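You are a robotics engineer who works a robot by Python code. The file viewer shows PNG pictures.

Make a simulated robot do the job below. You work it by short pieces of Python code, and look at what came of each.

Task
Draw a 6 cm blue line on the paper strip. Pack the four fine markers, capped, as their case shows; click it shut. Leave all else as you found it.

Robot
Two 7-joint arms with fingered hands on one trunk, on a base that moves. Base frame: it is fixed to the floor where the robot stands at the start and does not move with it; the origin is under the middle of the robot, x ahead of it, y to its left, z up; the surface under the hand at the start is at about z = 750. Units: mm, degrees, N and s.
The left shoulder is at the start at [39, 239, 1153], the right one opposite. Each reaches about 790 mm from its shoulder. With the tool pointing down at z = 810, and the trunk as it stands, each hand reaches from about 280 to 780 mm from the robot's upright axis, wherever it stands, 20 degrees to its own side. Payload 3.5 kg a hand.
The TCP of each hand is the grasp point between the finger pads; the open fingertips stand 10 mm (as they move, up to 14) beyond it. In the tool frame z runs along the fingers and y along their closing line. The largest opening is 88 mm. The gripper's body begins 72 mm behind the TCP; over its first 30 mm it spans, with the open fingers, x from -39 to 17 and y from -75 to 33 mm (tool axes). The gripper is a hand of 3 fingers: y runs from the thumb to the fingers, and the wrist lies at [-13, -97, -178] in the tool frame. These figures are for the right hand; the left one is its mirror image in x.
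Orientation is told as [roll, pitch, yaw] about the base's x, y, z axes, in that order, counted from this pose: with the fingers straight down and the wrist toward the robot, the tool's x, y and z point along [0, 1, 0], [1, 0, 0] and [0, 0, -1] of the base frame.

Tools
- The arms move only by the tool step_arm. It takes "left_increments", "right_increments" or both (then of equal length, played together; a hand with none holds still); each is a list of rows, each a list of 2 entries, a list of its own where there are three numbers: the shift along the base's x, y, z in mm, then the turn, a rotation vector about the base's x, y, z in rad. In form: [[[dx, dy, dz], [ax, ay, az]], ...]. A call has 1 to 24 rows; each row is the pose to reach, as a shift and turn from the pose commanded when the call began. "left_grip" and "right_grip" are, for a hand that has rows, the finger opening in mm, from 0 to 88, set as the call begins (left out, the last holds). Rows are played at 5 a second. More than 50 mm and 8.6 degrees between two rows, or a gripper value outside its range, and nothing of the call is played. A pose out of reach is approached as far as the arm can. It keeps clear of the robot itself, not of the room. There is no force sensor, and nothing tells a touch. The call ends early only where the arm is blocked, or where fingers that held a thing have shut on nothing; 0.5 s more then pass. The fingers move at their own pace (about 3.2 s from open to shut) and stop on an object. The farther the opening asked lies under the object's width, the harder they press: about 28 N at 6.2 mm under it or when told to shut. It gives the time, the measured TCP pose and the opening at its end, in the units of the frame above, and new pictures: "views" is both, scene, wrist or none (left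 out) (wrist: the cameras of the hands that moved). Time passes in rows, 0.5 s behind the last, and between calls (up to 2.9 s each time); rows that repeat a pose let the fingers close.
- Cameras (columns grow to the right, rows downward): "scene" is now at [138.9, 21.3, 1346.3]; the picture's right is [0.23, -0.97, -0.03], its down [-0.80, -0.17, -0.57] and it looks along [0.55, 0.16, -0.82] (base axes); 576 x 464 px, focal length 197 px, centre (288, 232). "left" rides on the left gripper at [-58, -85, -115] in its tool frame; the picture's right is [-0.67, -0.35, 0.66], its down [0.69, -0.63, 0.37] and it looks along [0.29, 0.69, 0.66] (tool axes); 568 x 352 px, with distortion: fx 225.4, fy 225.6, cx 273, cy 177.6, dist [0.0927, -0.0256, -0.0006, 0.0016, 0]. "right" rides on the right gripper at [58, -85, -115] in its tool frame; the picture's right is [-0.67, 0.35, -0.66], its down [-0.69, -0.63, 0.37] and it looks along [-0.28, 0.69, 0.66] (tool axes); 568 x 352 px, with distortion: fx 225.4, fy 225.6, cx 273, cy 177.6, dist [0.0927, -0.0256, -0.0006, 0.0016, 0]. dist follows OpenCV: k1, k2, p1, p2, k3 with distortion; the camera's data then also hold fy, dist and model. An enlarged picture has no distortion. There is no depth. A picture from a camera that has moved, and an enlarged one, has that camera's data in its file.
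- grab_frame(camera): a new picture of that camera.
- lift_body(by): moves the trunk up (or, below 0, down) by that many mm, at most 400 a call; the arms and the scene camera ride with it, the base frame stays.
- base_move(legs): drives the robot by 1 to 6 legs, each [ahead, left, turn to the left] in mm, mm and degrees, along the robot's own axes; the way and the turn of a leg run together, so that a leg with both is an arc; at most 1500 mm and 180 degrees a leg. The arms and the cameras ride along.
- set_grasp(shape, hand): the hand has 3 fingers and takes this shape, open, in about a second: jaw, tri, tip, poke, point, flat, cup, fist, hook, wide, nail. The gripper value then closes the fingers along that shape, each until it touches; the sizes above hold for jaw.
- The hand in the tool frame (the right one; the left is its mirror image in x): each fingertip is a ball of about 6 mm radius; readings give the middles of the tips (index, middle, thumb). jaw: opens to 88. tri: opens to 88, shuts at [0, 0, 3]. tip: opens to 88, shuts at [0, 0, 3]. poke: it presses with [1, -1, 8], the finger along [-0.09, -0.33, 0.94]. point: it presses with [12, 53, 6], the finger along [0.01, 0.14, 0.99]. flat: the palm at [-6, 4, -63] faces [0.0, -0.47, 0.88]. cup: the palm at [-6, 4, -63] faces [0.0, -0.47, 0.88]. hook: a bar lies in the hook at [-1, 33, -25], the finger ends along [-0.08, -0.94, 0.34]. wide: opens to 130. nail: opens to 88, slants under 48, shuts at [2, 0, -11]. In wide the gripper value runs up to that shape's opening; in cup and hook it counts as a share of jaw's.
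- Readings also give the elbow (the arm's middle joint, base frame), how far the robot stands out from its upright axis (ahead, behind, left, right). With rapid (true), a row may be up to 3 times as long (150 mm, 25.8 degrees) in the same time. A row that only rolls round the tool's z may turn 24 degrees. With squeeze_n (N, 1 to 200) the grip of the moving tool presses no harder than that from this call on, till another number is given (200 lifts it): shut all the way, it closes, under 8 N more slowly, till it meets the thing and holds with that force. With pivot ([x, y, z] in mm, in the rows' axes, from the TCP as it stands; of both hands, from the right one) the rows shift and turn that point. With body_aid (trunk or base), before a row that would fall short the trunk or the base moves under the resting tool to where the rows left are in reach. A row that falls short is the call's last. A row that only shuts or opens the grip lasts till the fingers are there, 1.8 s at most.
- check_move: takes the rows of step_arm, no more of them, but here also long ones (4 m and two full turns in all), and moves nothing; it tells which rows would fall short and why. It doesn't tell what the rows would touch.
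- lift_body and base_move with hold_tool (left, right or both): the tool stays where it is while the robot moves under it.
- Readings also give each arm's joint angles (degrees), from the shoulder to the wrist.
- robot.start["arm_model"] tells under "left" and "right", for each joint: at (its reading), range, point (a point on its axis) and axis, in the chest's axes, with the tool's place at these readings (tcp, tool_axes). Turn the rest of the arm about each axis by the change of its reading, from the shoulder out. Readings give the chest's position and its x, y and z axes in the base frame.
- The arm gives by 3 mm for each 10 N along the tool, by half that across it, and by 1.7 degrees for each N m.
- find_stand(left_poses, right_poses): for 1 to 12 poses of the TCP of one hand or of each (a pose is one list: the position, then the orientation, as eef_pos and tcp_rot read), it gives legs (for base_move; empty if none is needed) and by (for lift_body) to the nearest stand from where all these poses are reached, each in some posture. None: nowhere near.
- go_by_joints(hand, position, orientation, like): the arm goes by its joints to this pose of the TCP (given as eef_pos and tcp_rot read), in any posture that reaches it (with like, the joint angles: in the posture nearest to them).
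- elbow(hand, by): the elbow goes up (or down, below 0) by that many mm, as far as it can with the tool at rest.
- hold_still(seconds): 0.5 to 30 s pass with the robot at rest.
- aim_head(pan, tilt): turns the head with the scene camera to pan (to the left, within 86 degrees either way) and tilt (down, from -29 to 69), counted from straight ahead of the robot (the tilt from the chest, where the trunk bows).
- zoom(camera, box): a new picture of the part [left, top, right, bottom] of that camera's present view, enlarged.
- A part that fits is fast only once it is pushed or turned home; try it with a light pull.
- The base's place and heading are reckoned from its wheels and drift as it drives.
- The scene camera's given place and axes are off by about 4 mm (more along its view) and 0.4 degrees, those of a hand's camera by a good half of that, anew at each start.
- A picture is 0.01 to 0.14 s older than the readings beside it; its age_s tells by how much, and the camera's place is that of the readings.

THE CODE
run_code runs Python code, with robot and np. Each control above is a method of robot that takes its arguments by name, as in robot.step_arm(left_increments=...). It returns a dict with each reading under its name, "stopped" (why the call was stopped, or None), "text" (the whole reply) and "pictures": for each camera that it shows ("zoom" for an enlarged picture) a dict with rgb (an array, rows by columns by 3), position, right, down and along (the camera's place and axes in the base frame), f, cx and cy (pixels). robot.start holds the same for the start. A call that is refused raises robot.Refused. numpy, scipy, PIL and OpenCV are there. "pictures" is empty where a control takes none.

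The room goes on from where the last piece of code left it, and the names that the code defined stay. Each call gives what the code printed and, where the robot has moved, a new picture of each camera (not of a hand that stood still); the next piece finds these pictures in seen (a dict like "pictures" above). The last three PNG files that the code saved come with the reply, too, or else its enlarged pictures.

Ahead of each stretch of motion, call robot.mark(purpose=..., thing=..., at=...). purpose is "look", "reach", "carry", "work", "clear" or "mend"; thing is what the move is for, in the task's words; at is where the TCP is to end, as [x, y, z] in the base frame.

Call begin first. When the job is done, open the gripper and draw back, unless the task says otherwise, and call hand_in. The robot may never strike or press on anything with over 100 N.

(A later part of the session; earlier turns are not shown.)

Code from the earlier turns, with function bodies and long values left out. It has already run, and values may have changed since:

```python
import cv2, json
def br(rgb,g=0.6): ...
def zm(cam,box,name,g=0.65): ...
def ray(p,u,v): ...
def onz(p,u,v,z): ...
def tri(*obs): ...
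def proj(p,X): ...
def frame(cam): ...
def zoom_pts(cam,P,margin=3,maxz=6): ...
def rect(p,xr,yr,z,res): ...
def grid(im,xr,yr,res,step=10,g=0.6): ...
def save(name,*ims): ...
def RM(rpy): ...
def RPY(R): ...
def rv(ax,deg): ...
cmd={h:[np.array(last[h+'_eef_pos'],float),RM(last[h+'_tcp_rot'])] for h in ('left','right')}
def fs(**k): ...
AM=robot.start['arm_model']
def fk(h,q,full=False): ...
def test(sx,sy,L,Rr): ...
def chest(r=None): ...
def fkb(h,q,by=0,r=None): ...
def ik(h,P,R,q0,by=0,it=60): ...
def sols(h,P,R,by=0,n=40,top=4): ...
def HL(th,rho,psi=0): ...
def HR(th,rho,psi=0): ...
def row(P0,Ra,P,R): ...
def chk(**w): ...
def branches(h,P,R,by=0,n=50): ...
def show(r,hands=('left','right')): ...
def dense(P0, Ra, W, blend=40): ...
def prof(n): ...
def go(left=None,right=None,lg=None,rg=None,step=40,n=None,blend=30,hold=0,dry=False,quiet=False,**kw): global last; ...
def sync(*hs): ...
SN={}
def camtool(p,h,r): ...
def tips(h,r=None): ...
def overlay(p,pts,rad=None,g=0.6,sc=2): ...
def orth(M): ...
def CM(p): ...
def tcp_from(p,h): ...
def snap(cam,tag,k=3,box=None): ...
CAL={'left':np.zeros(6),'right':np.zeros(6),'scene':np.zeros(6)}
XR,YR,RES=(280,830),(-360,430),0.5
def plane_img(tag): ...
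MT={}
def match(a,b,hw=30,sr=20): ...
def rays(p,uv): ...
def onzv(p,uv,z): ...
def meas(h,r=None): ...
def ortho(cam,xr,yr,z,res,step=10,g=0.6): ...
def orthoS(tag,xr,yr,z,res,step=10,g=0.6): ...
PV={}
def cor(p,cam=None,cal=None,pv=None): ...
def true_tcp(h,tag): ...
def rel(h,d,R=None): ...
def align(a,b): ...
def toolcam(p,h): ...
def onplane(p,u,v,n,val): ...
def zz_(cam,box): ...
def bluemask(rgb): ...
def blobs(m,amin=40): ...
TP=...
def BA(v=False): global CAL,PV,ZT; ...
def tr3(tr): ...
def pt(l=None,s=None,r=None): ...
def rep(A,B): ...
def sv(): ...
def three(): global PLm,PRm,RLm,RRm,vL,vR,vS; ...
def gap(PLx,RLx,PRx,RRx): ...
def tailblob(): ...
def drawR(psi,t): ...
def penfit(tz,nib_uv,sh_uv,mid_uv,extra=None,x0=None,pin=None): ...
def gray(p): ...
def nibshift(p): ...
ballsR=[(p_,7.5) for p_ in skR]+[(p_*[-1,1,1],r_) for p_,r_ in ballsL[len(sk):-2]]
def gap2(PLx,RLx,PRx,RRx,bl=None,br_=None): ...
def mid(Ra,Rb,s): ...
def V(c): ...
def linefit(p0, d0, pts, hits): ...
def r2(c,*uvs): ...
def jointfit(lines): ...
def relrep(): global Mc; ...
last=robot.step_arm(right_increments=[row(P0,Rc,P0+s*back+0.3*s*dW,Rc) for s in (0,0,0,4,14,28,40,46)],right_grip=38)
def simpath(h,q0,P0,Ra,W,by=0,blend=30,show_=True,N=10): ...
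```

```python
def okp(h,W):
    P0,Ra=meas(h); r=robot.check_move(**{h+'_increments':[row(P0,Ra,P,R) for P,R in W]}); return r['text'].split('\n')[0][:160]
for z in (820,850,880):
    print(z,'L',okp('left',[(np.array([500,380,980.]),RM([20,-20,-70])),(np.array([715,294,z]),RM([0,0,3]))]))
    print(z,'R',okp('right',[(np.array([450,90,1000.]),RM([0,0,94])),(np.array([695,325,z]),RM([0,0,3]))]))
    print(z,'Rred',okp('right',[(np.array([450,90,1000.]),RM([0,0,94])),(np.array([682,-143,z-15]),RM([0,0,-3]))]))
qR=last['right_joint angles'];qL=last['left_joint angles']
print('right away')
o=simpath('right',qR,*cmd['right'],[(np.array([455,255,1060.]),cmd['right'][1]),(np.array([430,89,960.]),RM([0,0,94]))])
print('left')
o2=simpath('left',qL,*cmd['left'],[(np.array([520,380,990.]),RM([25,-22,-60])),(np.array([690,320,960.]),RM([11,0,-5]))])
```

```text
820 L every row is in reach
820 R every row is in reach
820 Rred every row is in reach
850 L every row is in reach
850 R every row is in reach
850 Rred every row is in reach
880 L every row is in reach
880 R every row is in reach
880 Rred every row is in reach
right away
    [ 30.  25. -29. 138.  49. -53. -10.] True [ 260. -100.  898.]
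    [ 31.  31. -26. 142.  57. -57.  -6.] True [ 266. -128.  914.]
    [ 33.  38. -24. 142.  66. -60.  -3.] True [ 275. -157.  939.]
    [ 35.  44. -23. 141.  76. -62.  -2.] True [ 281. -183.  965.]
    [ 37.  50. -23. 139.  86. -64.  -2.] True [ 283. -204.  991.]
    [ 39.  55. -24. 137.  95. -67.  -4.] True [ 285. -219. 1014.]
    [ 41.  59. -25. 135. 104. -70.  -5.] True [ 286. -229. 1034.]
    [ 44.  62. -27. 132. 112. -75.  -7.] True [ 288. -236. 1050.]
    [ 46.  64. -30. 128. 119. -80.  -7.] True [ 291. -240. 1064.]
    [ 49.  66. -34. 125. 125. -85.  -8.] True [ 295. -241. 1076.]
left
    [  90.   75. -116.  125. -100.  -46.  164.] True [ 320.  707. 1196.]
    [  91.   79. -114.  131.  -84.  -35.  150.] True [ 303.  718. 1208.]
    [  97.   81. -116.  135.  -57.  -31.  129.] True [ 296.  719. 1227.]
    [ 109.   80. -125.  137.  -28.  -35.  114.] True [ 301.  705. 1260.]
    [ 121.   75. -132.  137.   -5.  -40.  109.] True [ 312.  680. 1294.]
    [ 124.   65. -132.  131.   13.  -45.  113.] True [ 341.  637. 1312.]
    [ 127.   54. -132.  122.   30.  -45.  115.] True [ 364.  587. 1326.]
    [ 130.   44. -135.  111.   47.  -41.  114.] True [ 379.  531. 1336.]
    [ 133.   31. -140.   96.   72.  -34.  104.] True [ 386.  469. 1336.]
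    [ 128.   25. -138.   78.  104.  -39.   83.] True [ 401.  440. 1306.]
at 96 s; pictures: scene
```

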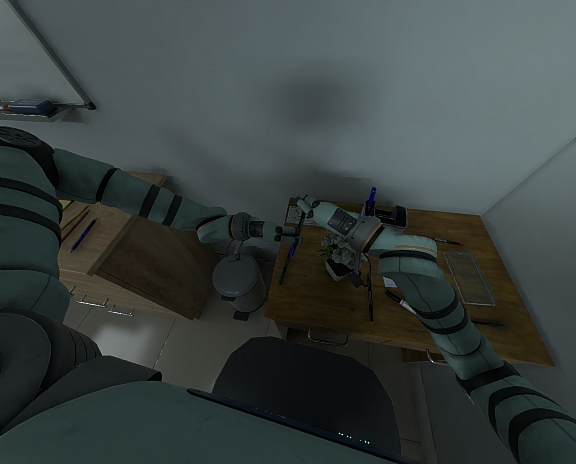

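```python
A_=np.array
UC=A_([-np.sin(np.radians(3.3)),np.cos(np.radians(3.3)),0]); VC=A_([UC[1],-UC[0],0])
capT=A_([-45.95,-8.51,-16.39]);tailT=A_([89.74,10.31,11.46])
def level(capT,tailT,pitch=0):
    a=(tailT-capT)/np.linalg.norm(tailT-capT);R0=RM([0,pitch,3.3]);return align(R0@a,UC)@R0
RB=level(capT,tailT);print(RPY(RB))
PB=A_([709.4,317,771])-RB@(capT+tailT)/2;print(PB)
WR=[(cmd['right'][0]-45*cmd['right'][1][:,2]+[0,-15,0],cmd['right'][1]),(A_([415,70,970.]),RM([0,0,94]))]
WL=[(cmd['left'][0]+[5,20,-5],cmd['left'][1]),(A_([570,370,965.]),mid(cmd['left'][1],RB,0.55)),(A_([680,PB[1]+10,945.]),RB)]
DL=dense(*cmd['left'],WL,30);DR=dense(*cmd['right'],WR,30)
print(DL[2],DR[2])
for i in list(range(0,100,10))+list(range(100,400,50)):
    mk=[DL[0][i]+DL[1][i]@(capT+s*(tailT-capT)) for s in np.linspace(0,1,15)]
    print(i,round(gap2(DL[0][i],DL[1][i],DR[0][i],DR[1][i])),round(min(np.linalg.norm(m-DR[0][i]-DR[1][i]@b)-rb-6 for m in mk for b,rb in ballsR)),DL[0][i].round(),DR[0][i].round(),(DL[0][i]+DL[1][i]@[-58,-85,-115]).round(),(DR[0][i]+DR[1][i]@[58,-85,-115]).round())
oR=simpath('right',qR,*cmd['right'],WR,N=5);oL=simpath('left',qL,*cmd['left'],WL,N=5)
go(left=WL,right=WR,dry=True)
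print('right later')
o=simpath('right',oR[-1][0],WR[-1][0]-[0,0,120],WR[-1][1],[(A_([428,89,745.]),RM([0,0,94])),(A_([415,85,930.]),RM([0,0,85])),(A_([660,315,930.]),RM([0,0,15])),(A_([692,325,760.]),RM([0,0,3]))],by=-120)
print('left later')
o2=simpath('left',oL[-1][0],WL[-1][0]-[0,0,120],WL[-1][1],[(PB,RB),(A_([640,340,830.]),RM([0,0,-20])),(A_([470,351,800.]),RM([0,0,-92])),(A_([470,351,745.]),RM([0,0,-92])),(A_([470,351,800.]),RM([0,0,-92])),(A_([675,325,800.]),RM([0,0,3])),(A_([675,325,760.]),RM([0,0,3]))],by=-120)
```

```text
[11.49 -0.78 11.04]
[712.62 296.27 764.21]
747.9551295350918 411.6764239058908
0 30 29 [450. 305. 965.] [ 482.  295. 1028.] [387. 439. 922.] [368. 195. 998.]
10 43 52 [454. 321. 961.] [ 476.  287. 1032.] [391. 456. 919.] [ 362.  188. 1003.]
20 50 70 [460. 327. 960.] [ 470.  280. 1036.] [390. 459. 920.] [ 356.  180. 1007.]
30 56 85 [465. 329. 960.] [ 465.  273. 1041.] [388. 458. 924.] [ 350.  173. 1011.]
40 64 98 [470. 331. 961.] [ 459.  265. 1045.] [387. 456. 927.] [ 345.  166. 1016.]
50 71 108 [476. 333. 961.] [ 455.  259. 1046.] [385. 454. 931.] [ 341.  159. 1019.]
60 78 116 [481. 335. 961.] [ 453.  253. 1046.] [384. 452. 935.] [ 339.  152. 1022.]
70 85 122 [487. 337. 961.] [ 450.  247. 1046.] [383. 450. 939.] [ 336.  145. 1025.]
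80 92 126 [492. 339. 962.] [ 449.  241. 1044.] [383. 447. 943.] [ 335.  138. 1027.]
90 99 127 [497. 342. 962.] [ 447.  236. 1042.] [383. 444. 947.] [ 335.  131. 1030.]
100 106 129 [503. 344. 962.] [ 446.  231. 1040.] [383. 441. 952.] [ 334.  125. 1032.]
150 142 146 [530. 354. 963.] [ 441.  204. 1028.] [391. 420. 975.] [ 334.   94. 1043.]
200 174 176 [557. 365. 964.] [ 436.  177. 1016.] [410. 396. 999.] [ 335.   66. 1055.]
250 160 203 [586. 361. 962.] [ 431.  150. 1005.] [ 443.  355. 1019.] [ 339.   41. 1065.]
300 138 225 [618. 342. 956.] [425. 123. 993.] [ 489.  302. 1032.] [ 346.   18. 1074.]
350 139 257 [649. 324. 951.] [420.  96. 981.] [ 546.  253. 1041.] [ 354.   -2. 1080.]
    [ 29.  31. -27. 142.  56. -57.  -6.] True [ 258. -132.  912.]
    [ 34.  46. -23. 142.  76. -62.  -2.] True [ 272. -191.  967.]
    [ 37.  58. -22. 139.  97. -66.  -4.] True [ 273. -231. 1021.]
    [ 41.  66. -25. 134. 115. -73.  -8.] True [ 272. -250. 1061.]
    [ 46.  71. -30. 128. 128. -84. -10.] True [ 275. -257. 1090.]
    [  97.   72. -128.  124.  -81.  -55.  163.] True [ 333.  693. 1215.]
    [ 103.   72. -126.  130.  -39.  -50.  142.] True [ 334.  687. 1235.]
    [ 114.   62. -128.  127.    8.  -57.  134.] True [ 362.  636. 1275.]
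    [ 124.   41. -128.  109.   54.  -56.  129.] True [ 396.  527. 1307.]
    [ 121.   23. -126.   74.  104.  -63.  104.] True [ 415.  437. 1273.]
21 rows: every row is in reach
left fingertips at the last pose, as now bent (base frame): [[688.0, 299.0, 956.0], [678.0, 303.0, 998.0], [670.0, 298.0, 957.0]]
right fingertips at the last pose, as now bent (base frame): [[413.0, 96.0, 981.0], [423.0, 68.0, 1011.0], [417.0, 45.0, 982.0]]
right later
    [ 39.  62. -36. 123. 114. -82. -15.] True [ 272. -238.  912.]
    [ 43.  65. -34. 127. 118. -82.  -7.] True [ 280. -244.  938.]
    [ 54.  72. -30. 131. 129. -84.   4.] True [ 290. -254.  997.]
    [ 66.  68. -36. 127. 123. -84.  21.] True [ 326. -230. 1017.]
    [ 75.  58. -45. 120. 109. -85.  41.] True [ 372. -183. 1020.]
    [ 83.  47. -53. 108.  98. -88.  58.] True [ 408. -126. 1030.]
    [ 91.  36. -59.  93.  90. -91.  72.] True [ 431.  -58. 1043.]
    [ 97.  22. -63.  71.  85. -92.  81.] True [ 437.   20. 1053.]
    [ 93.  15. -67.  62.  75. -85.  85.] True [ 433.   47. 1016.]
    [ 88.   6. -72.  47.  67. -75.  85.] True [418.  84. 977.]
left later
    [ 116.   27. -126.   76.   92.  -50.   97.] True [ 423.  463. 1130.]
    [ 119.   48. -124.   98.   80.  -31.   77.] True [ 394.  562. 1172.]
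    [ 120.   54. -127.  107.   87.  -16.   41.] True [ 377.  593. 1178.]
    [ 107.   64. -112.  112.  116.  -26.  -10.] True [ 363.  648. 1132.]
    [  96.   67. -101.  115.  129.  -37.  -36.] True [ 356.  669. 1094.]
    [  99.   67. -103.  115.  127.  -35.  -29.] True [ 356.  667. 1106.]
    [ 113.   59. -121.  112.  103.  -17.    8.] True [ 372.  623. 1152.]
    [ 113.   54. -119.  106.   71.  -27.   66.] True [ 388.  598. 1147.]
    [ 112.   46. -116.   96.   74.  -43.   92.] True [ 408.  560. 1136.]
    [ 108.   35. -118.   82.   78.  -50.  107.] True [ 427.  513. 1103.]
at 96 s; pictures: scene
```

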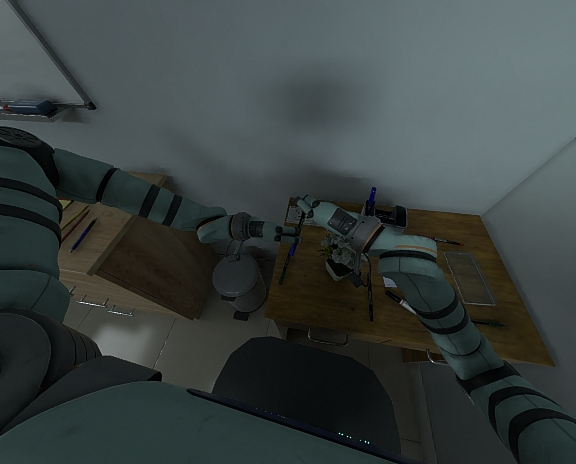

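```python
robot.mark(purpose='carry',thing='blue fine marker',at=[712,296,765])
r=go(left=WL,right=WR,rg=26)
```

```text
left err [-1.01 -0.88  2.23] [-0.17 -0.2   0.01]
right err [0.67 0.35 0.49] [ 0.2 -0.2 -0.1]
t 101.5 stopped: None chest [75.3, 239.5, 1151.6]
left [679.3, 307.5, 947.1] [11.2, -1.0, 11.1] w 3.7 [[-7.2, 5.8, -10.3], [7.9, -2.3, -49.9], [-4.0, -11.8, -10.5]] q [118.7, 25.7, -120.6, 75.7, 100.6, -68.5, 106.5] elb [416.9, 454.7, 1267.3]
right [416.3, 70.4, 969.9] [-0.3, -0.2, 93.9] w 25.9 [[1.2, 18.8, -11.0], [-7.0, -2.8, -40.4], [1.0, -18.7, -11.7]] q [45.8, 71.8, -30.6, 128.8, 128.4, -83.3, -10.0] elb [273.6, -257.5, 1094.3]
["left joints allow a turn about the tool's z of: [100.0, -60.0]", "right joints allow a turn about the tool's z of: [40.0, -60.0]"]
at 101 s; pictures: scene, right, left
```

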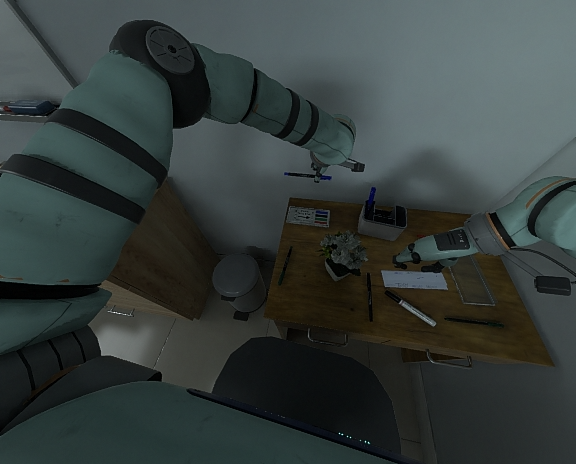

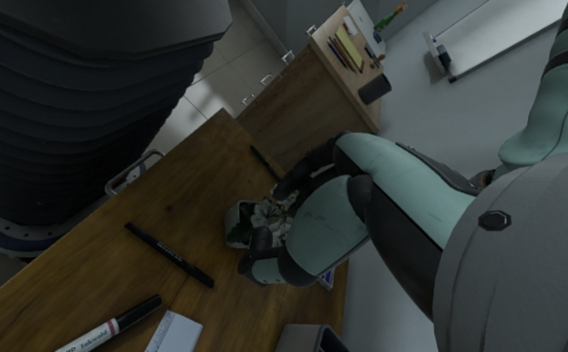

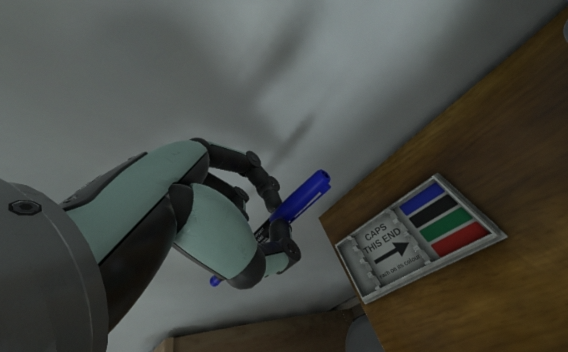

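```python
snap('scene','S10',3);snap('left','L12',3);snap('right','R2',3)
cs=[[714,393,762],[724,242,762],[644,388,750],[654,238,750]]
zc={}
zc['L12']=zoom_pts('left',cs,8);zc['S10']=zoom_pts('scene',cs,3)
save('a.png',overlay(cor(zc['L12'],'left'),cs,sc=3))
save('b.png',br(SN['R2']['rgb'],0.55))
print(tailblob())
```

```text
[173.72 237.93]
at 101 s; pictures: a.png, b.png
```

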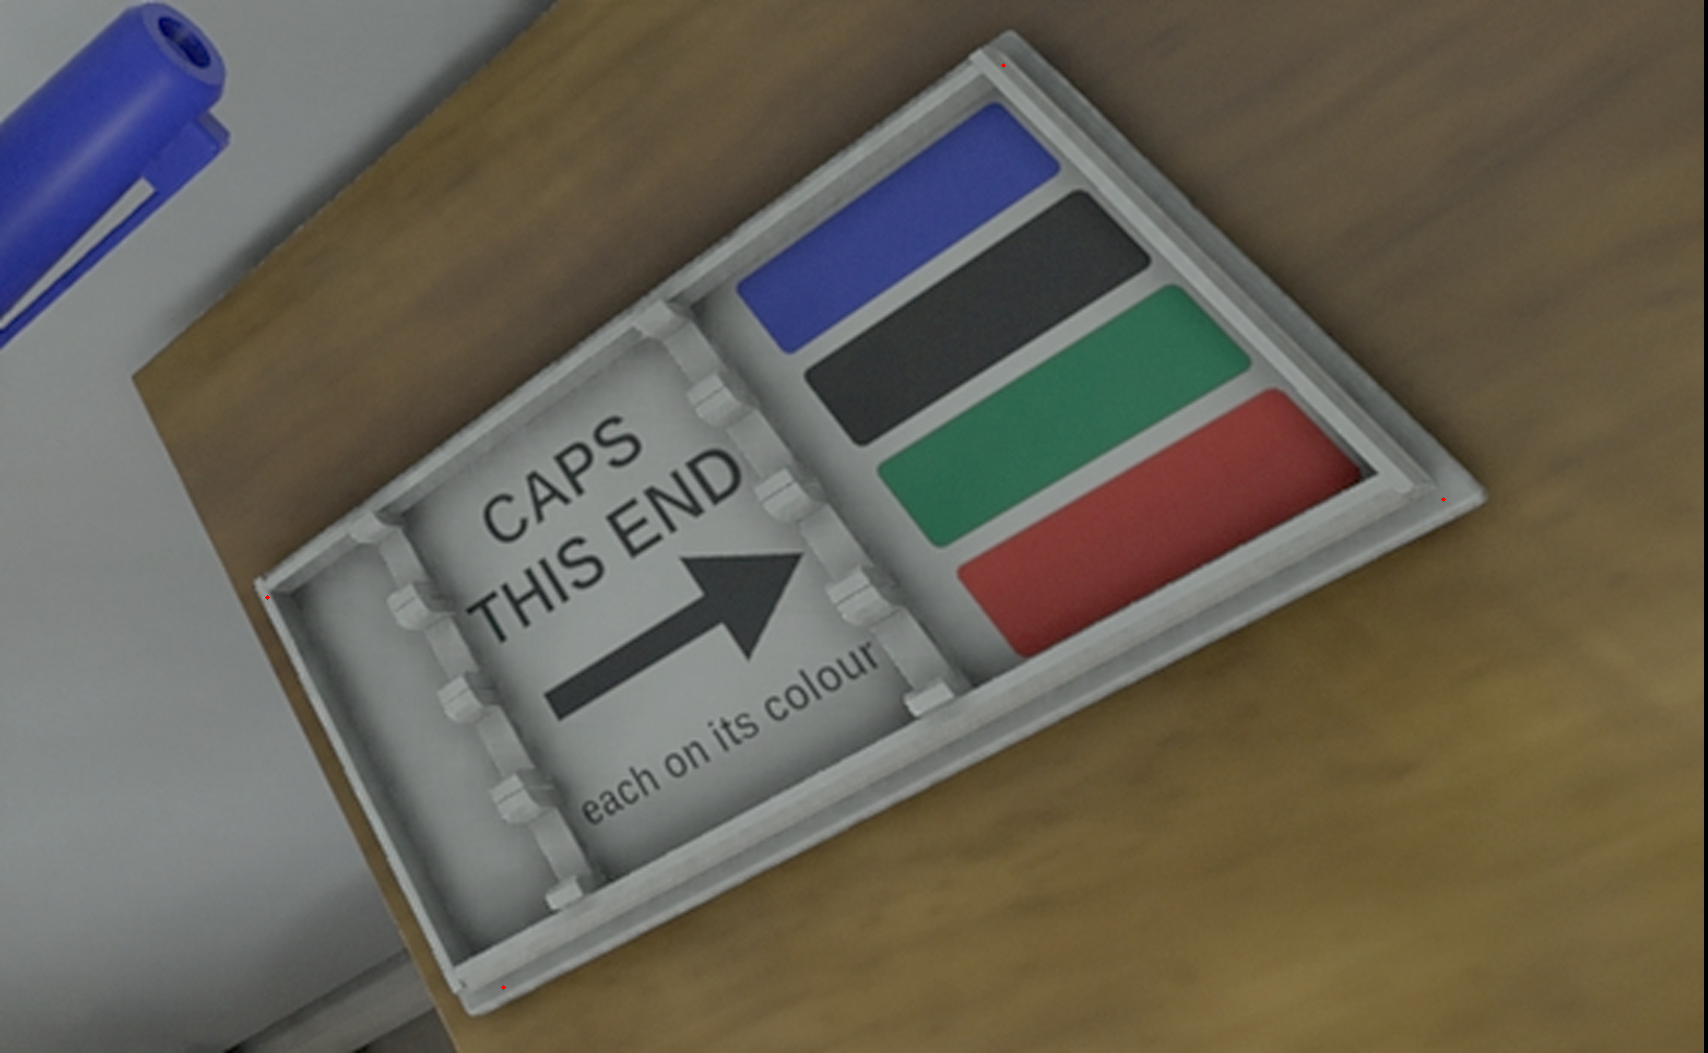

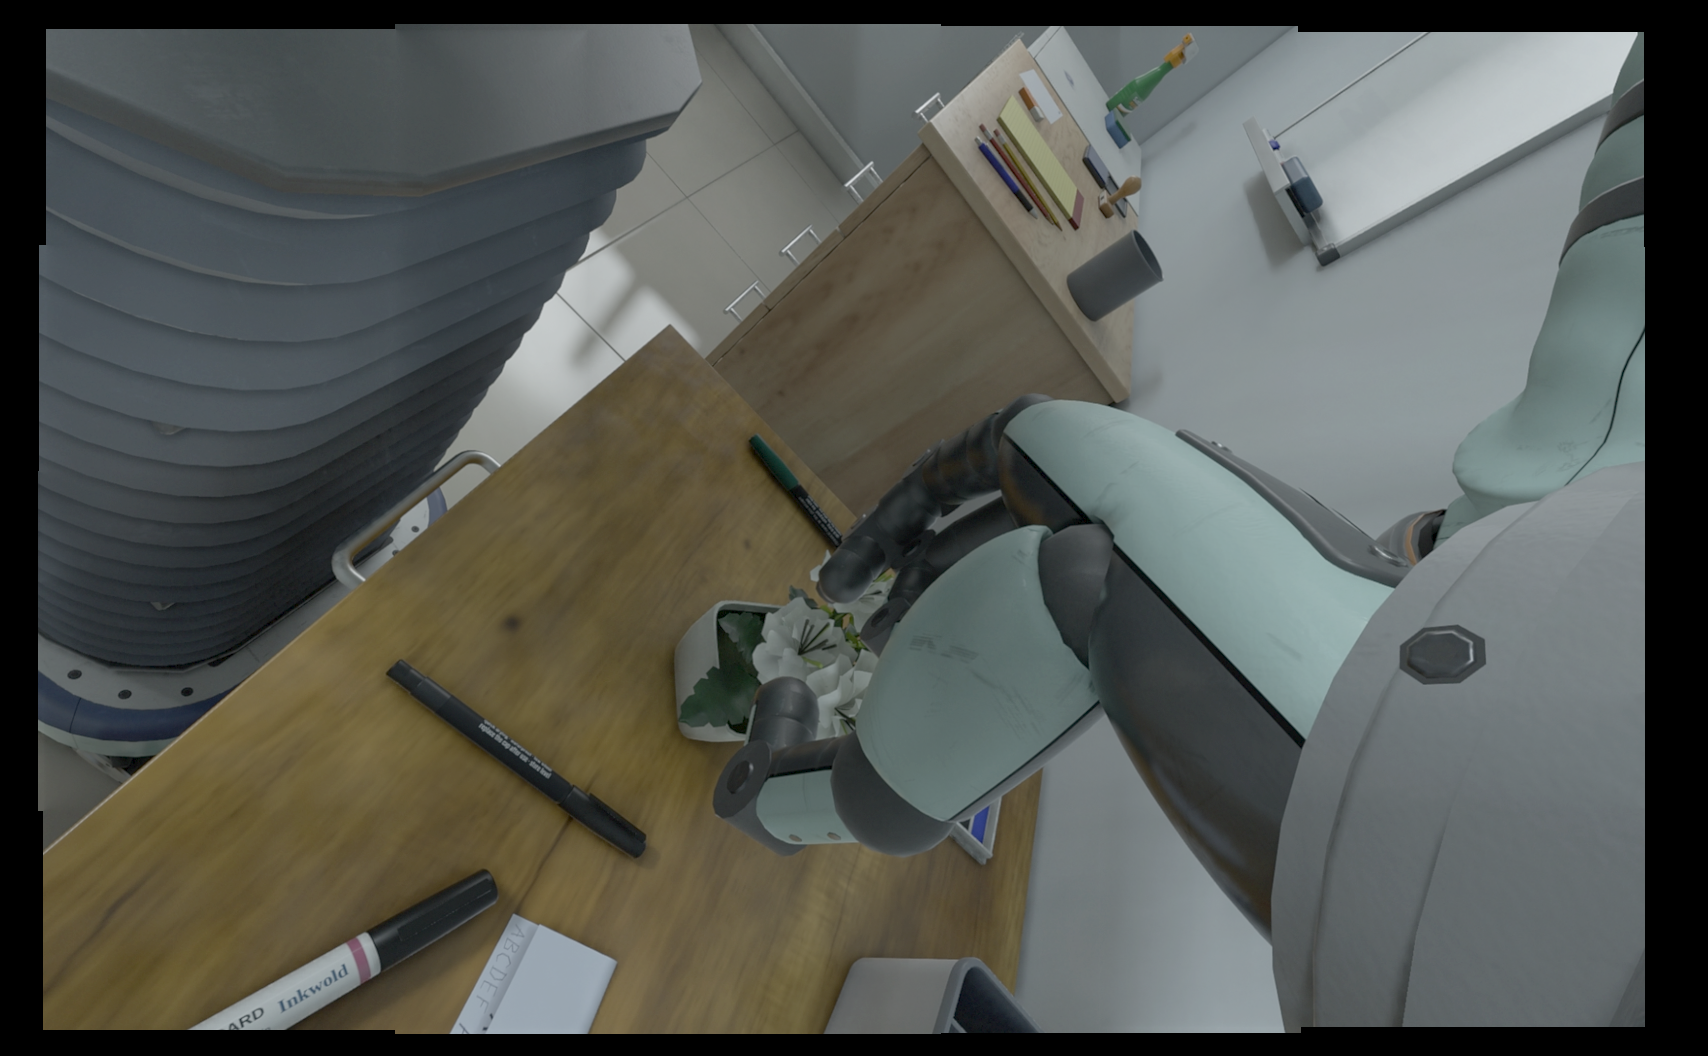

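```python
last=robot.lift_body(by=-115); show(last); sync(); print(last['chest axes'],last['stands out'],last['robot x, y, heading'])
```

```text
t 103.4 stopped: None chest [123.9, 240.3, 1024.6]
left [679.1, 306.9, 835.1] [11.3, -0.9, 11.0] w 3.7 [[-7.2, 5.8, -10.3], [7.9, -2.3, -49.9], [-4.0, -11.8, -10.5]] q [120.4, 38.6, -101.5, 91.5, 94.7, -92.2, 119.1] elb [472.9, 510.9, 1113.7]
right [413.8, 70.4, 857.5] [0.2, -0.2, 93.8] w 25.9 [[1.2, 18.8, -11.0], [-7.0, -2.8, -40.4], [1.0, -18.7, -11.7]] q [53.5, 86.6, -28.3, 139.9, 131.5, -71.9, -10.7] elb [294.6, -278.8, 1015.1]
[[0.9528, 0.0053, -0.3035], [-0.0053, 1.0, 0.001], [0.3035, 0.0006, 0.9528]] [665.0, 256.0, 336.0, 581.0] [60.9, 237.5, 0.2]
at 103 s; pictures: scene, right, left
```

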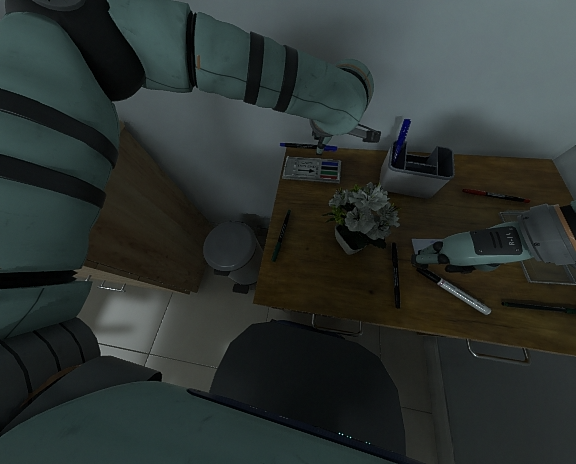

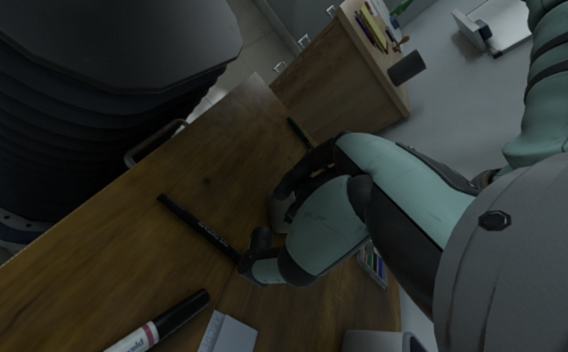

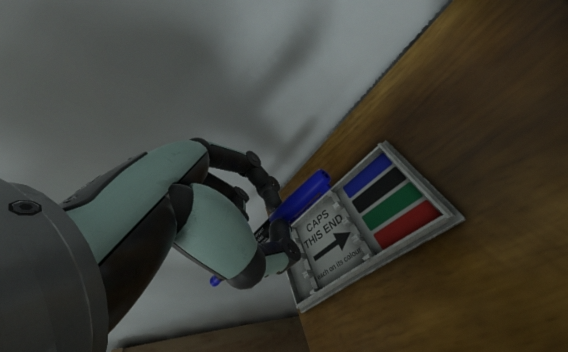

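```python
snap('scene','S11',3);snap('left','L13',3);snap('right','R3',3)
print(XR,YR,RES,list(MT),CAL,PV)
zc['L13']=zoom_pts('left',cs,10);zc['S11']=zoom_pts('scene',cs+[[690,320,850]],4)
save('a.png',overlay(cor(zc['L13'],'left'),cs,sc=3))
save('b.png',overlay(cor(zc['S11'],'scene'),cs,sc=3))
print(tailblob())
```

```text
(280, 830) (-360, 430) 0.5 [('L1', 'S1'), ('L2', 'S1'), ('L2', 'L1'), ('L3', 'S1'), ('L3', 'L1'), ('L3', 'L2'), ('L4', 'L1'), ('L4', 'L3'), ('L5', 'L1'), ('L5', 'S1'), ('L6', 'L5'), ('L6', 'L2'), ('L7', 'L6'), ('L7', 'L2'), ('L8', 'L6'), ('L8', 'L7'), ('L9', 'S1'), ('L10', 'L9'), ('L10', 'S1'), ('L11', 'L10'), ('L11', 'L9')] {'left': array([ 1.38, -1.64, -0.63, -0.15,  0.04,  0.12]), 'right': array([ 0.01,  0.61, -0.1 , -0.03, -0.01,  0.01]), 'scene': array([ 0.49, -0.25, 10.07, -0.02,  0.13,  0.12])} {'L1': array([-0.25, -0.86, -0.17,  0.05,  0.03,  0.04]), 'L10': array([-0.39, -0.43,  0.18, -0.13,  0.21,  0.11]), 'L11': array([ 0.97,  0.77,  0.33,  0.02, -0.19, -0.07]), 'L2': array([ 0.1 , -0.27, -0.97,  0.02,  0.02, -0.07]), 'L3': array([-0.54,  0.1 ,  0.6 , -0.02,  0.07,  0.03]), 'L4': array([-0.55,  0.3 ,  0.74, -0.01,  0.03, -0.04]), 'L5': array([ 0.6 ,  0.78, -0.59,  0.02,  0.01, -0.  ]), 'L6': array([-0.69,  0.13, -0.24,  0.09,  0.01,  0.08]), 'L7': array([ 0.05,  0.13,  0.55, -0.05, -0.15, -0.06]), 'L8': array([ 0.01, -1.11, -0.79,  0.01, -0.09, -0.  ]), 'L9': array([ 0.09,  0.65,  0.4 , -0.08,  0.01,  0.02]), 'S1': array([ 0.22,  0.06,  0.13, -0.01,  0.07, -0.01])}
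[173.9  237.81]
at 103 s; pictures: a.png, b.png
```

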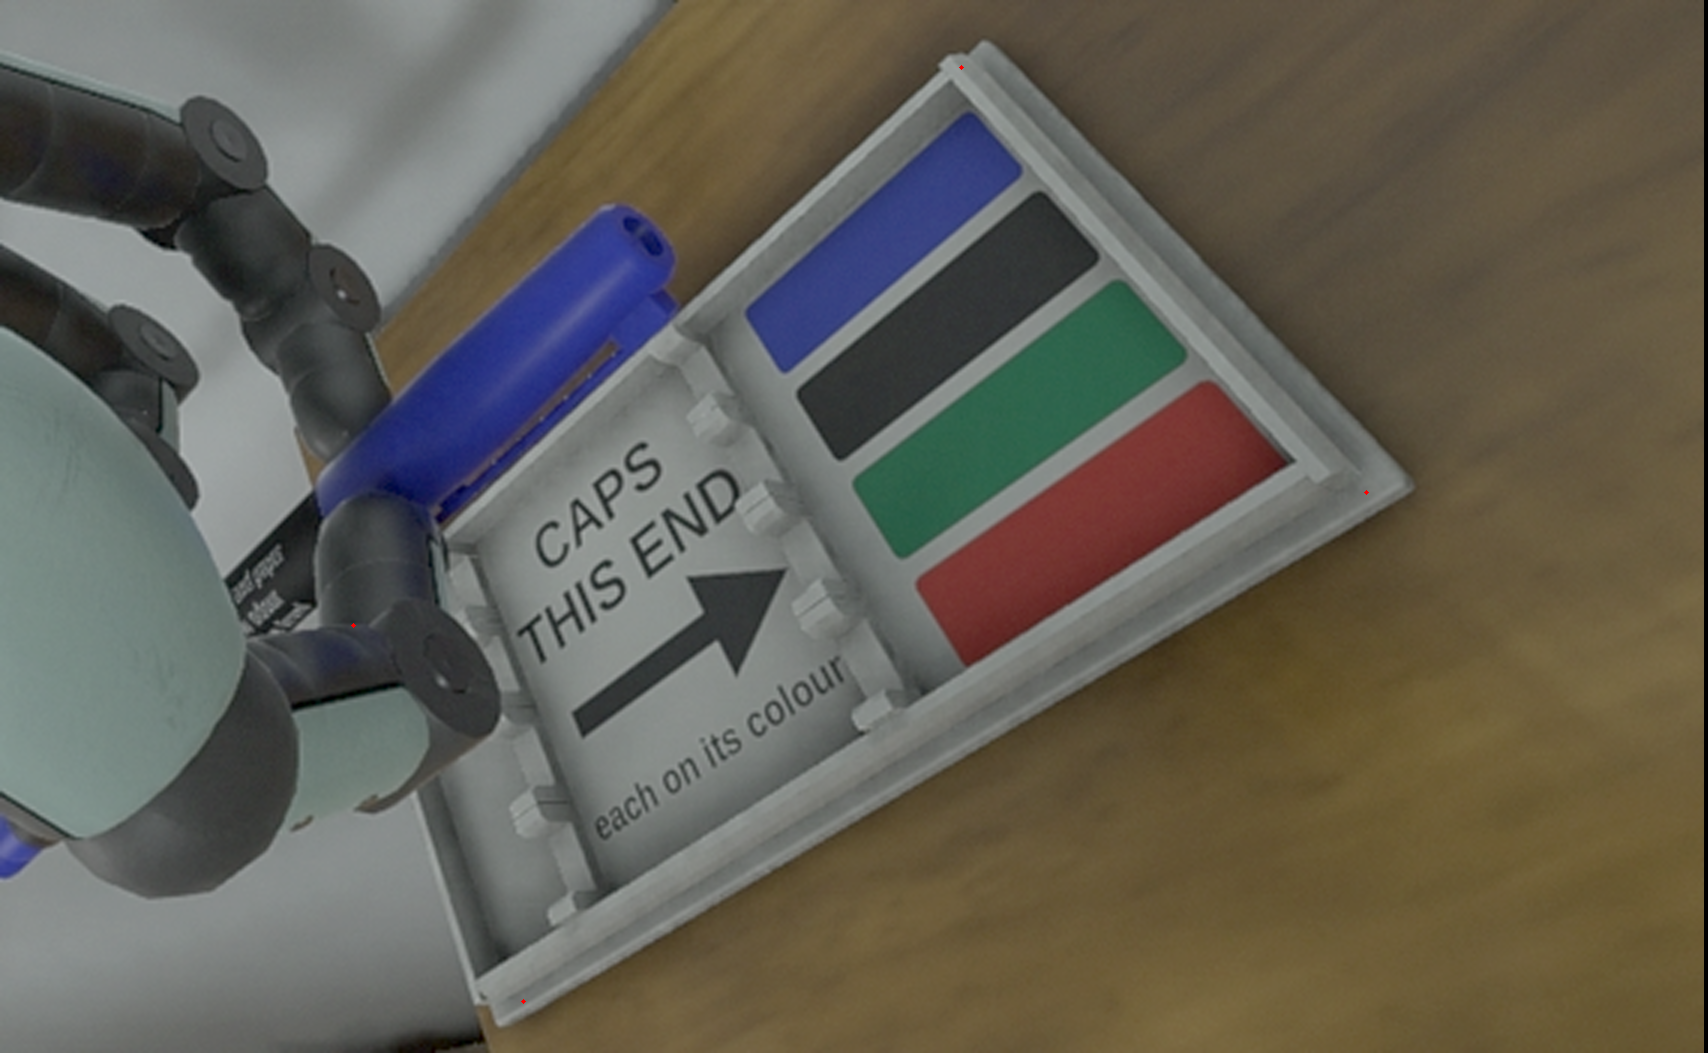

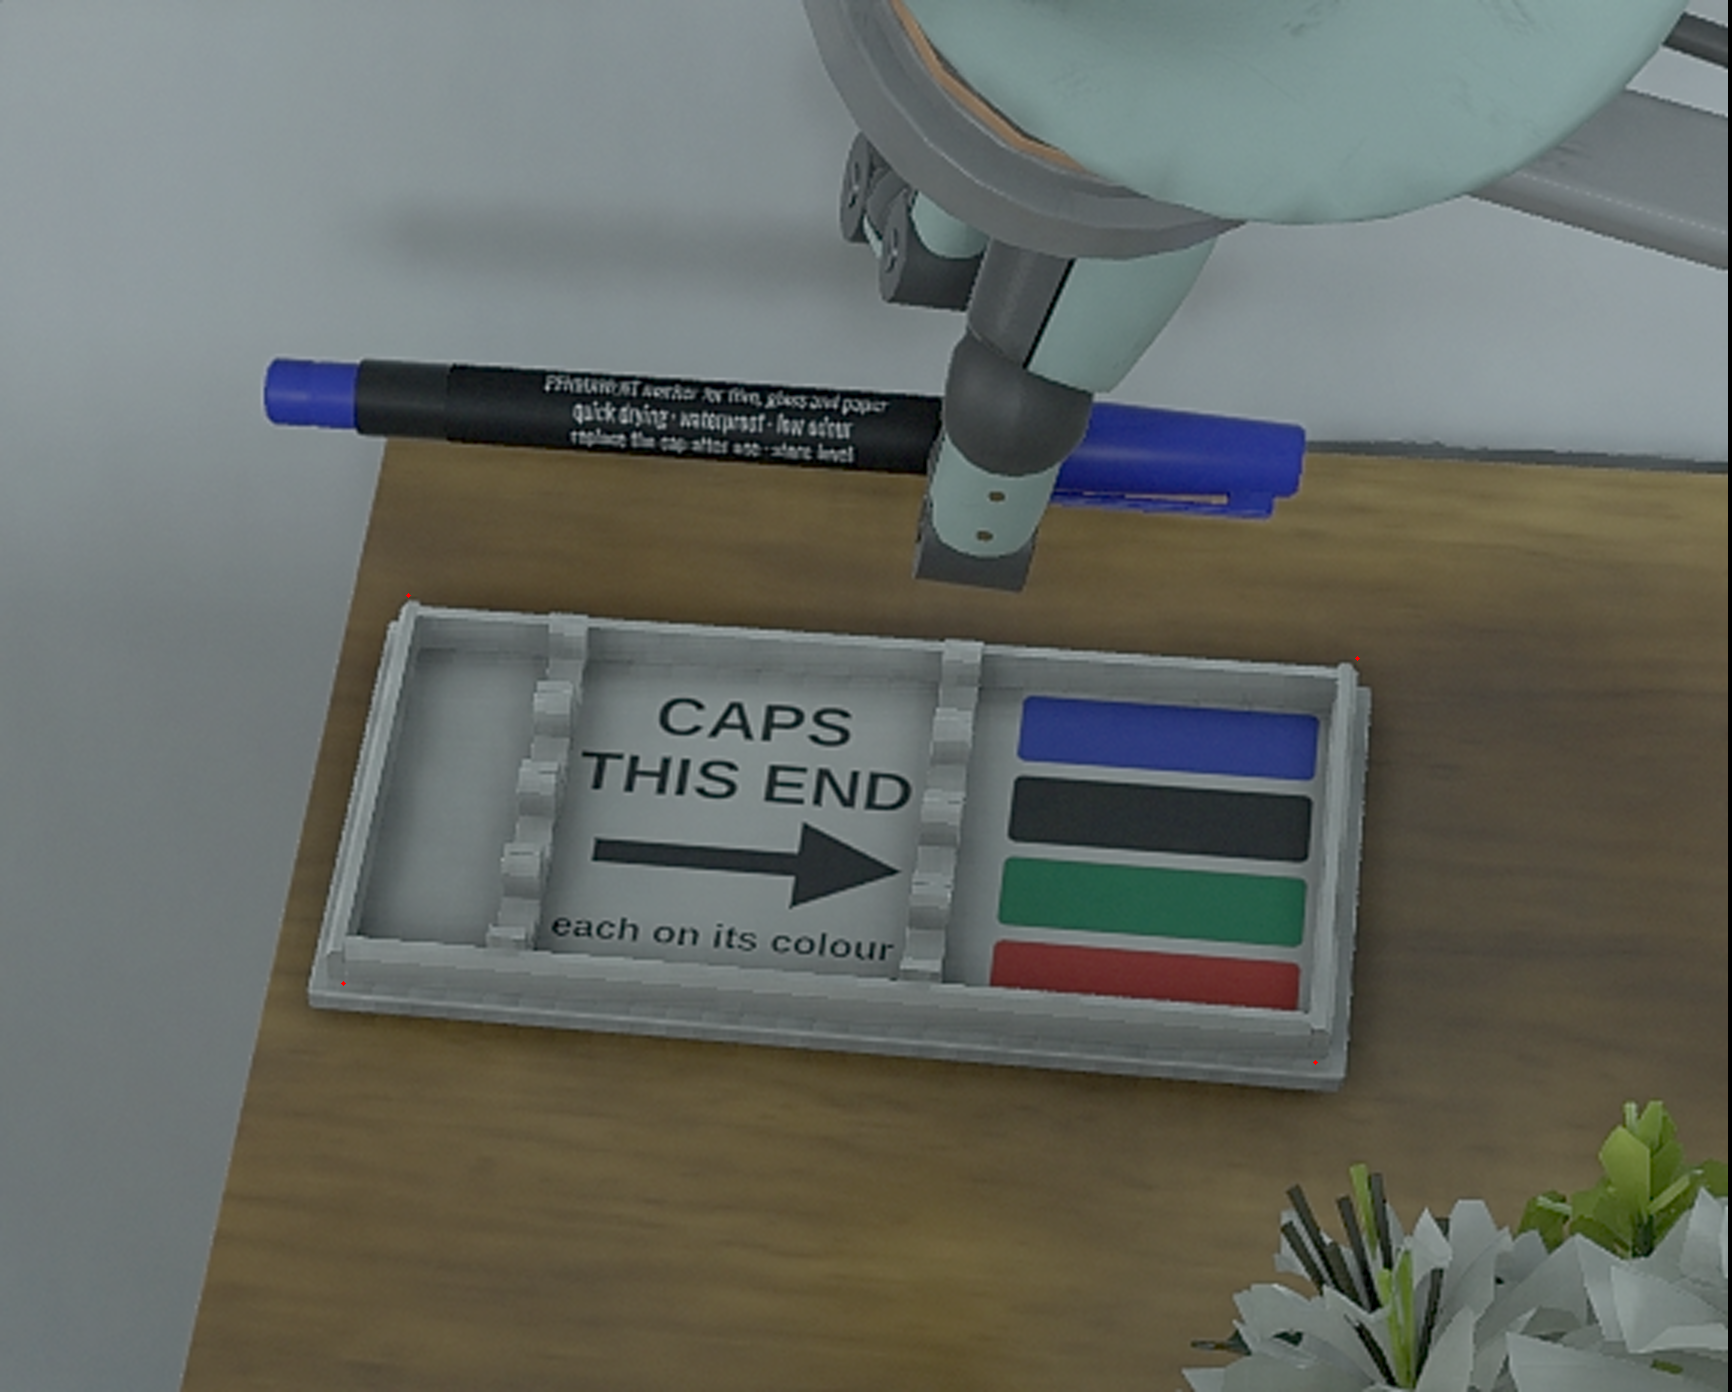

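```python
for a,b in [('S10','S1'),('S11','S10'),('S11','S1'),('L12','S10'),('L12','S11'),('L13','S11'),('L13','L12'),('R2','S10'),('R3','S11'),('R3','R2'),('R2','S1'),('R3','S1'),('R1','S1')]: match(a,b)
F={'tip':[(805,553),(786,569),(900,872)],'t1':[(543,696),(571,710),(594,839)],'t2':[(558,721),(582,738),(592,861)],'w1':[(680,558),(687,577),(804,822)],'w2':[(749,660),(736,676),(790,908)],
'A1':[(715,398),(709,415),(953,714)],'A2':[(782,492),(760,506),(942,796)],'A3':[(854,597),(817,604),(931,882)],'B1':[(408,602),None,(553,686)],'B2':[(459,696),None,(537,766)],'B3':[(515,796),(527,811),(521,851)],
'nr':[(1484,492),(1412,484),(1344,1078)],'fr':[(1011,31),(986,41),(1371,688)],'nl':[(473,1010),(497,1020),(308,993)]}
def trk(v): return [(zc[t],c,uv[0]/3-1/3,uv[1]/3-1/3) for (t,c),uv in zip((('L12','left'),('L13','left'),('S11','scene')),v) if uv]
for k in ('tip','t1','w1','w2'): TP.append(trk(F[k]))
BA(True)
for k,v in F.items(): print(k,*tr3(trk(v)))
for t in ('S10','S11','L12','L13','R2','R3'): print(t,PV.get(t))
print(true_tcp('left','L13'),meas('left'),true_tcp('right','R3'),meas('right'))
```

```text
S10 S1 487
S11 S10 428
S11 S1 384
L12 S10 63
L12 S11 54
L13 S11 44
L13 L12 52
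R2 S10 213
R3 S11 152
R3 R2 195
R2 S1 172
R3 S1 137
R1 S1 16
   L1 S1 86 [ 0.   -0.02] [0.05 0.13]
   L2 S1 53 [ 0.02 -0.06] [0.04 0.15]
   L2 L1 68 [-0.01  0.01] [0.04 0.14]
   L3 S1 39 [0.01 0.08] [0.03 0.14]
   L3 L1 48 [0.   0.03] [0.04 0.16]
   L3 L2 56 [-0.    0.04] [0.03 0.16]
   L4 L1 45 [ 0.01 -0.03] [0.03 0.1 ]
   L4 L3 58 [-0.  0.] [0.04 0.11]
   L5 L1 124 [0.01 0.  ] [0.03 0.08]
   L5 S1 186 [-0.01 -0.05] [0.03 0.12]
   L6 L5 63 [0.   0.02] [0.04 0.11]
   L6 L2 54 [ 0.01 -0.  ] [0.04 0.11]
   L7 L6 45 [-0.05  0.04] [0.11 0.13]
   L7 L2 36 [-0.    0.01] [0.05 0.08]
   L8 L6 47 [0.02 0.  ] [0.1  0.14]
   L8 L7 57 [0.   0.04] [0.04 0.11]
   L9 S1 32 [ 0.01 -0.08] [0.07 0.27]
   L10 L9 18 [-0.02 -0.02] [0.06 0.12]
   L10 S1 11 [ 0.02 -0.11] [0.05 0.15]
   L11 L10 30 [ 0.06 -0.12] [0.14 0.28]
   L11 L9 18 [-0.    0.02] [0.06 0.11]
   S10 S1 487 [-0.01 -0.01] [0.04 0.09]
   S11 S10 428 [ 0.   -0.01] [0.04 0.1 ]
   S11 S1 384 [-0.   -0.02] [0.04 0.09]
   L12 S10 63 [-0.01  0.07] [0.03 0.13]
   L12 S11 54 [ 0.01 -0.06] [0.06 0.11]
   L13 S11 44 [ 0.01 -0.03] [0.04 0.09]
   L13 L12 52 [0.01 0.01] [0.03 0.06]
   R2 S10 213 [-0.   -0.01] [0.06 0.11]
   R3 S11 152 [-0.   -0.02] [0.05 0.11]
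   R3 R2 195 [-0.01  0.  ] [0.03 0.1 ]
   R2 S1 172 [ 0.02 -0.01] [0.04 0.08]
   R3 S1 137 [ 0.01 -0.02] [0.04 0.1 ]
   R1 S1 16 [ 0.   -0.02] [0.04 0.07]
{'left': array([ 1.32, -2.2 , -2.56, -0.1 ,  0.05,  0.18]), 'right': array([ 0.91,  1.02,  0.21,  0.09, -0.14,  0.17]), 'scene': array([-0.54,  0.54,  6.23,  0.14,  0.24,  0.14])} 750.2277786868677
tip [679.85 305.02 754.65] [0.1, 0.3, 0.2]
t1 [679.15 354.29 754.22] [0.3, 0.4, 0.3]
t2 [674.34 353.7  754.56] [0.2, 0.1, 0.4]
w1 [687.46 321.88 754.77] [0.2, 0.1, 0.3]
w2 [670.14 320.91 754.38] [0.1, 0.3, 0.3]
A1 [703.07 300.67 764.68] [0.3, 0.4, 0.7]
A2 [686.4  299.73 764.42] [0.1, 0.4, 0.5]
A3 [669.8  298.87 763.84] [0.5, 0.5, 0.2]
B1 [699.73 364.67 764.19] [0.4, 0.4]
B2 [682.51 363.51 764.42] [0.4, 0.4]
B3 [665.64 362.47 763.72] [0.4, 0.1, 0.4]
nr [651.56 232.5  753.67] [0.3, 0.3, 0.2]
fr [730.14 237.67 754.37] [0.2, 0.2, 0.3]
nl [641.81 392.42 753.1 ] [0.3, 0.5, 0.2]
S10 [ 0.16  0.28  0.08 -0.01  0.04  0.01]
S11 [ 0.27 -0.17 -0.29  0.    0.02  0.01]
L12 [ 0.67  0.31  0.59  0.02 -0.   -0.04]
L13 [-0.37  0.12 -0.24 -0.02 -0.06 -0.01]
R2 [ 0.14  0.39  0.24  0.05 -0.05  0.04]
R3 [ 0.08  0.3   0.17 -0.03  0.04 -0.02]
(array([679.17, 305.62, 834.16]), array([[-0.19,  0.98, -0.02],
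       [ 0.96,  0.19,  0.2 ],
       [ 0.2 ,  0.02, -0.98]])) (array([679.33, 305.33, 833.64]), array([[-0.19,  0.98, -0.02],
       [ 0.96,  0.19,  0.2 ],
       [ 0.2 ,  0.02, -0.98]])) (array([414.35,  70.13, 857.38]), array([[-1.  , -0.07, -0.  ],
       [-0.07,  1.  ,  0.  ],
       [ 0.  ,  0.  , -1.  ]])) (array([413.9 ,  70.16, 857.5 ]), array([[-1.  , -0.07, -0.01],
       [-0.07,  1.  ,  0.  ],
       [ 0.  ,  0.  , -1.  ]]))
at 103 s; pictures: none, as the robot has not moved
```

```python
def setcase(x,y,a):
    global CC,UC,VC,CY
    CC=A_([x,y,0.]);CY=a;UC=A_([-np.sin(np.radians(a)),np.cos(np.radians(a)),0]); VC=A_([UC[1],-UC[0],0])
setcase(685.6,315,3.5)
def cp(u,v,z): return CC+u*UC+v*VC+A_([0,0,z])
def cinv(P): return A_([(P-CC)@UC,(P-CC)@VC,P[2]])
def planeview(p,O,e1,e2,r1,r2,res,step=5,g=0.6,stretch=False):
    a=np.arange(r1[0],r1[1],res);b=np.arange(r2[1],r2[0],-res);Ag,Bg=np.meshgrid(a,b)
    Pw=O+Ag[...,None]*e1+Bg[...,None]*e2
    uv=proj(p,Pw.reshape(-1,3)).reshape(*Ag.shape,2).astype(np.float32)
    im=br(cv2.remap(p['rgb'],uv[...,0],uv[...,1],cv2.INTER_CUBIC),g)
    if stretch:
        lo,hi=np.percentile(im[im.sum(-1)>0],[2,99.8]);im=np.clip((im-lo)/(hi-lo)*255,0,255).astype(np.uint8)
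    im=np.ascontiguousarray(im)
    for x in np.arange(np.ceil(r1[0]/step)*step,r1[1],step):
        cv2.putText(im,'%d'%x,(int((x-r1[0])/res)-8,10),0,0.35,(255,255,0))
        for y in np.arange(np.ceil(r2[0]/step)*step,r2[1],step): cv2.circle(im,(int(round((x-r1[0])/res)),int(round((r2[1]-y)/res))),1,(255,0,0),-1)
    for y in np.arange(np.ceil(r2[0]/step)*step,r2[1],step): cv2.putText(im,'%d'%y,(0,int((r2[1]-y)/res)+3),0,0.35,(255,255,0))
    return im
p=cor(zoom_pts('left',[cp(-15,v,z) for v in(-38,38) for z in (752,768)],2),'left')
save('a.png',planeview(p,cp(-18.3,0,0),VC,A_([0,0,1.]),(-42,42),(748,775),0.05,stretch=True))
p=cor(zc['L13'],'left')
save('b.png',planeview(p,cp(0,0,763.5),-UC,VC,(-85,85),(-48,48),0.1,stretch=True))
p=cor(zoom_pts('left',[cp(-76,-36,z) for z in (748,768)],2),'left')
p2=cor(zoom_pts('left',[cp(-76,36,z) for z in (748,768)],2),'left')
save('c.png',overlay(p,[cp(-77,-36,763.5)],sc=2)[:,200:1000],overlay(p2,[cp(-77,36,763.5)],sc=2)[:,200:1000])
```

```text
at 103 s; pictures: a.png, b.png, c.png
```

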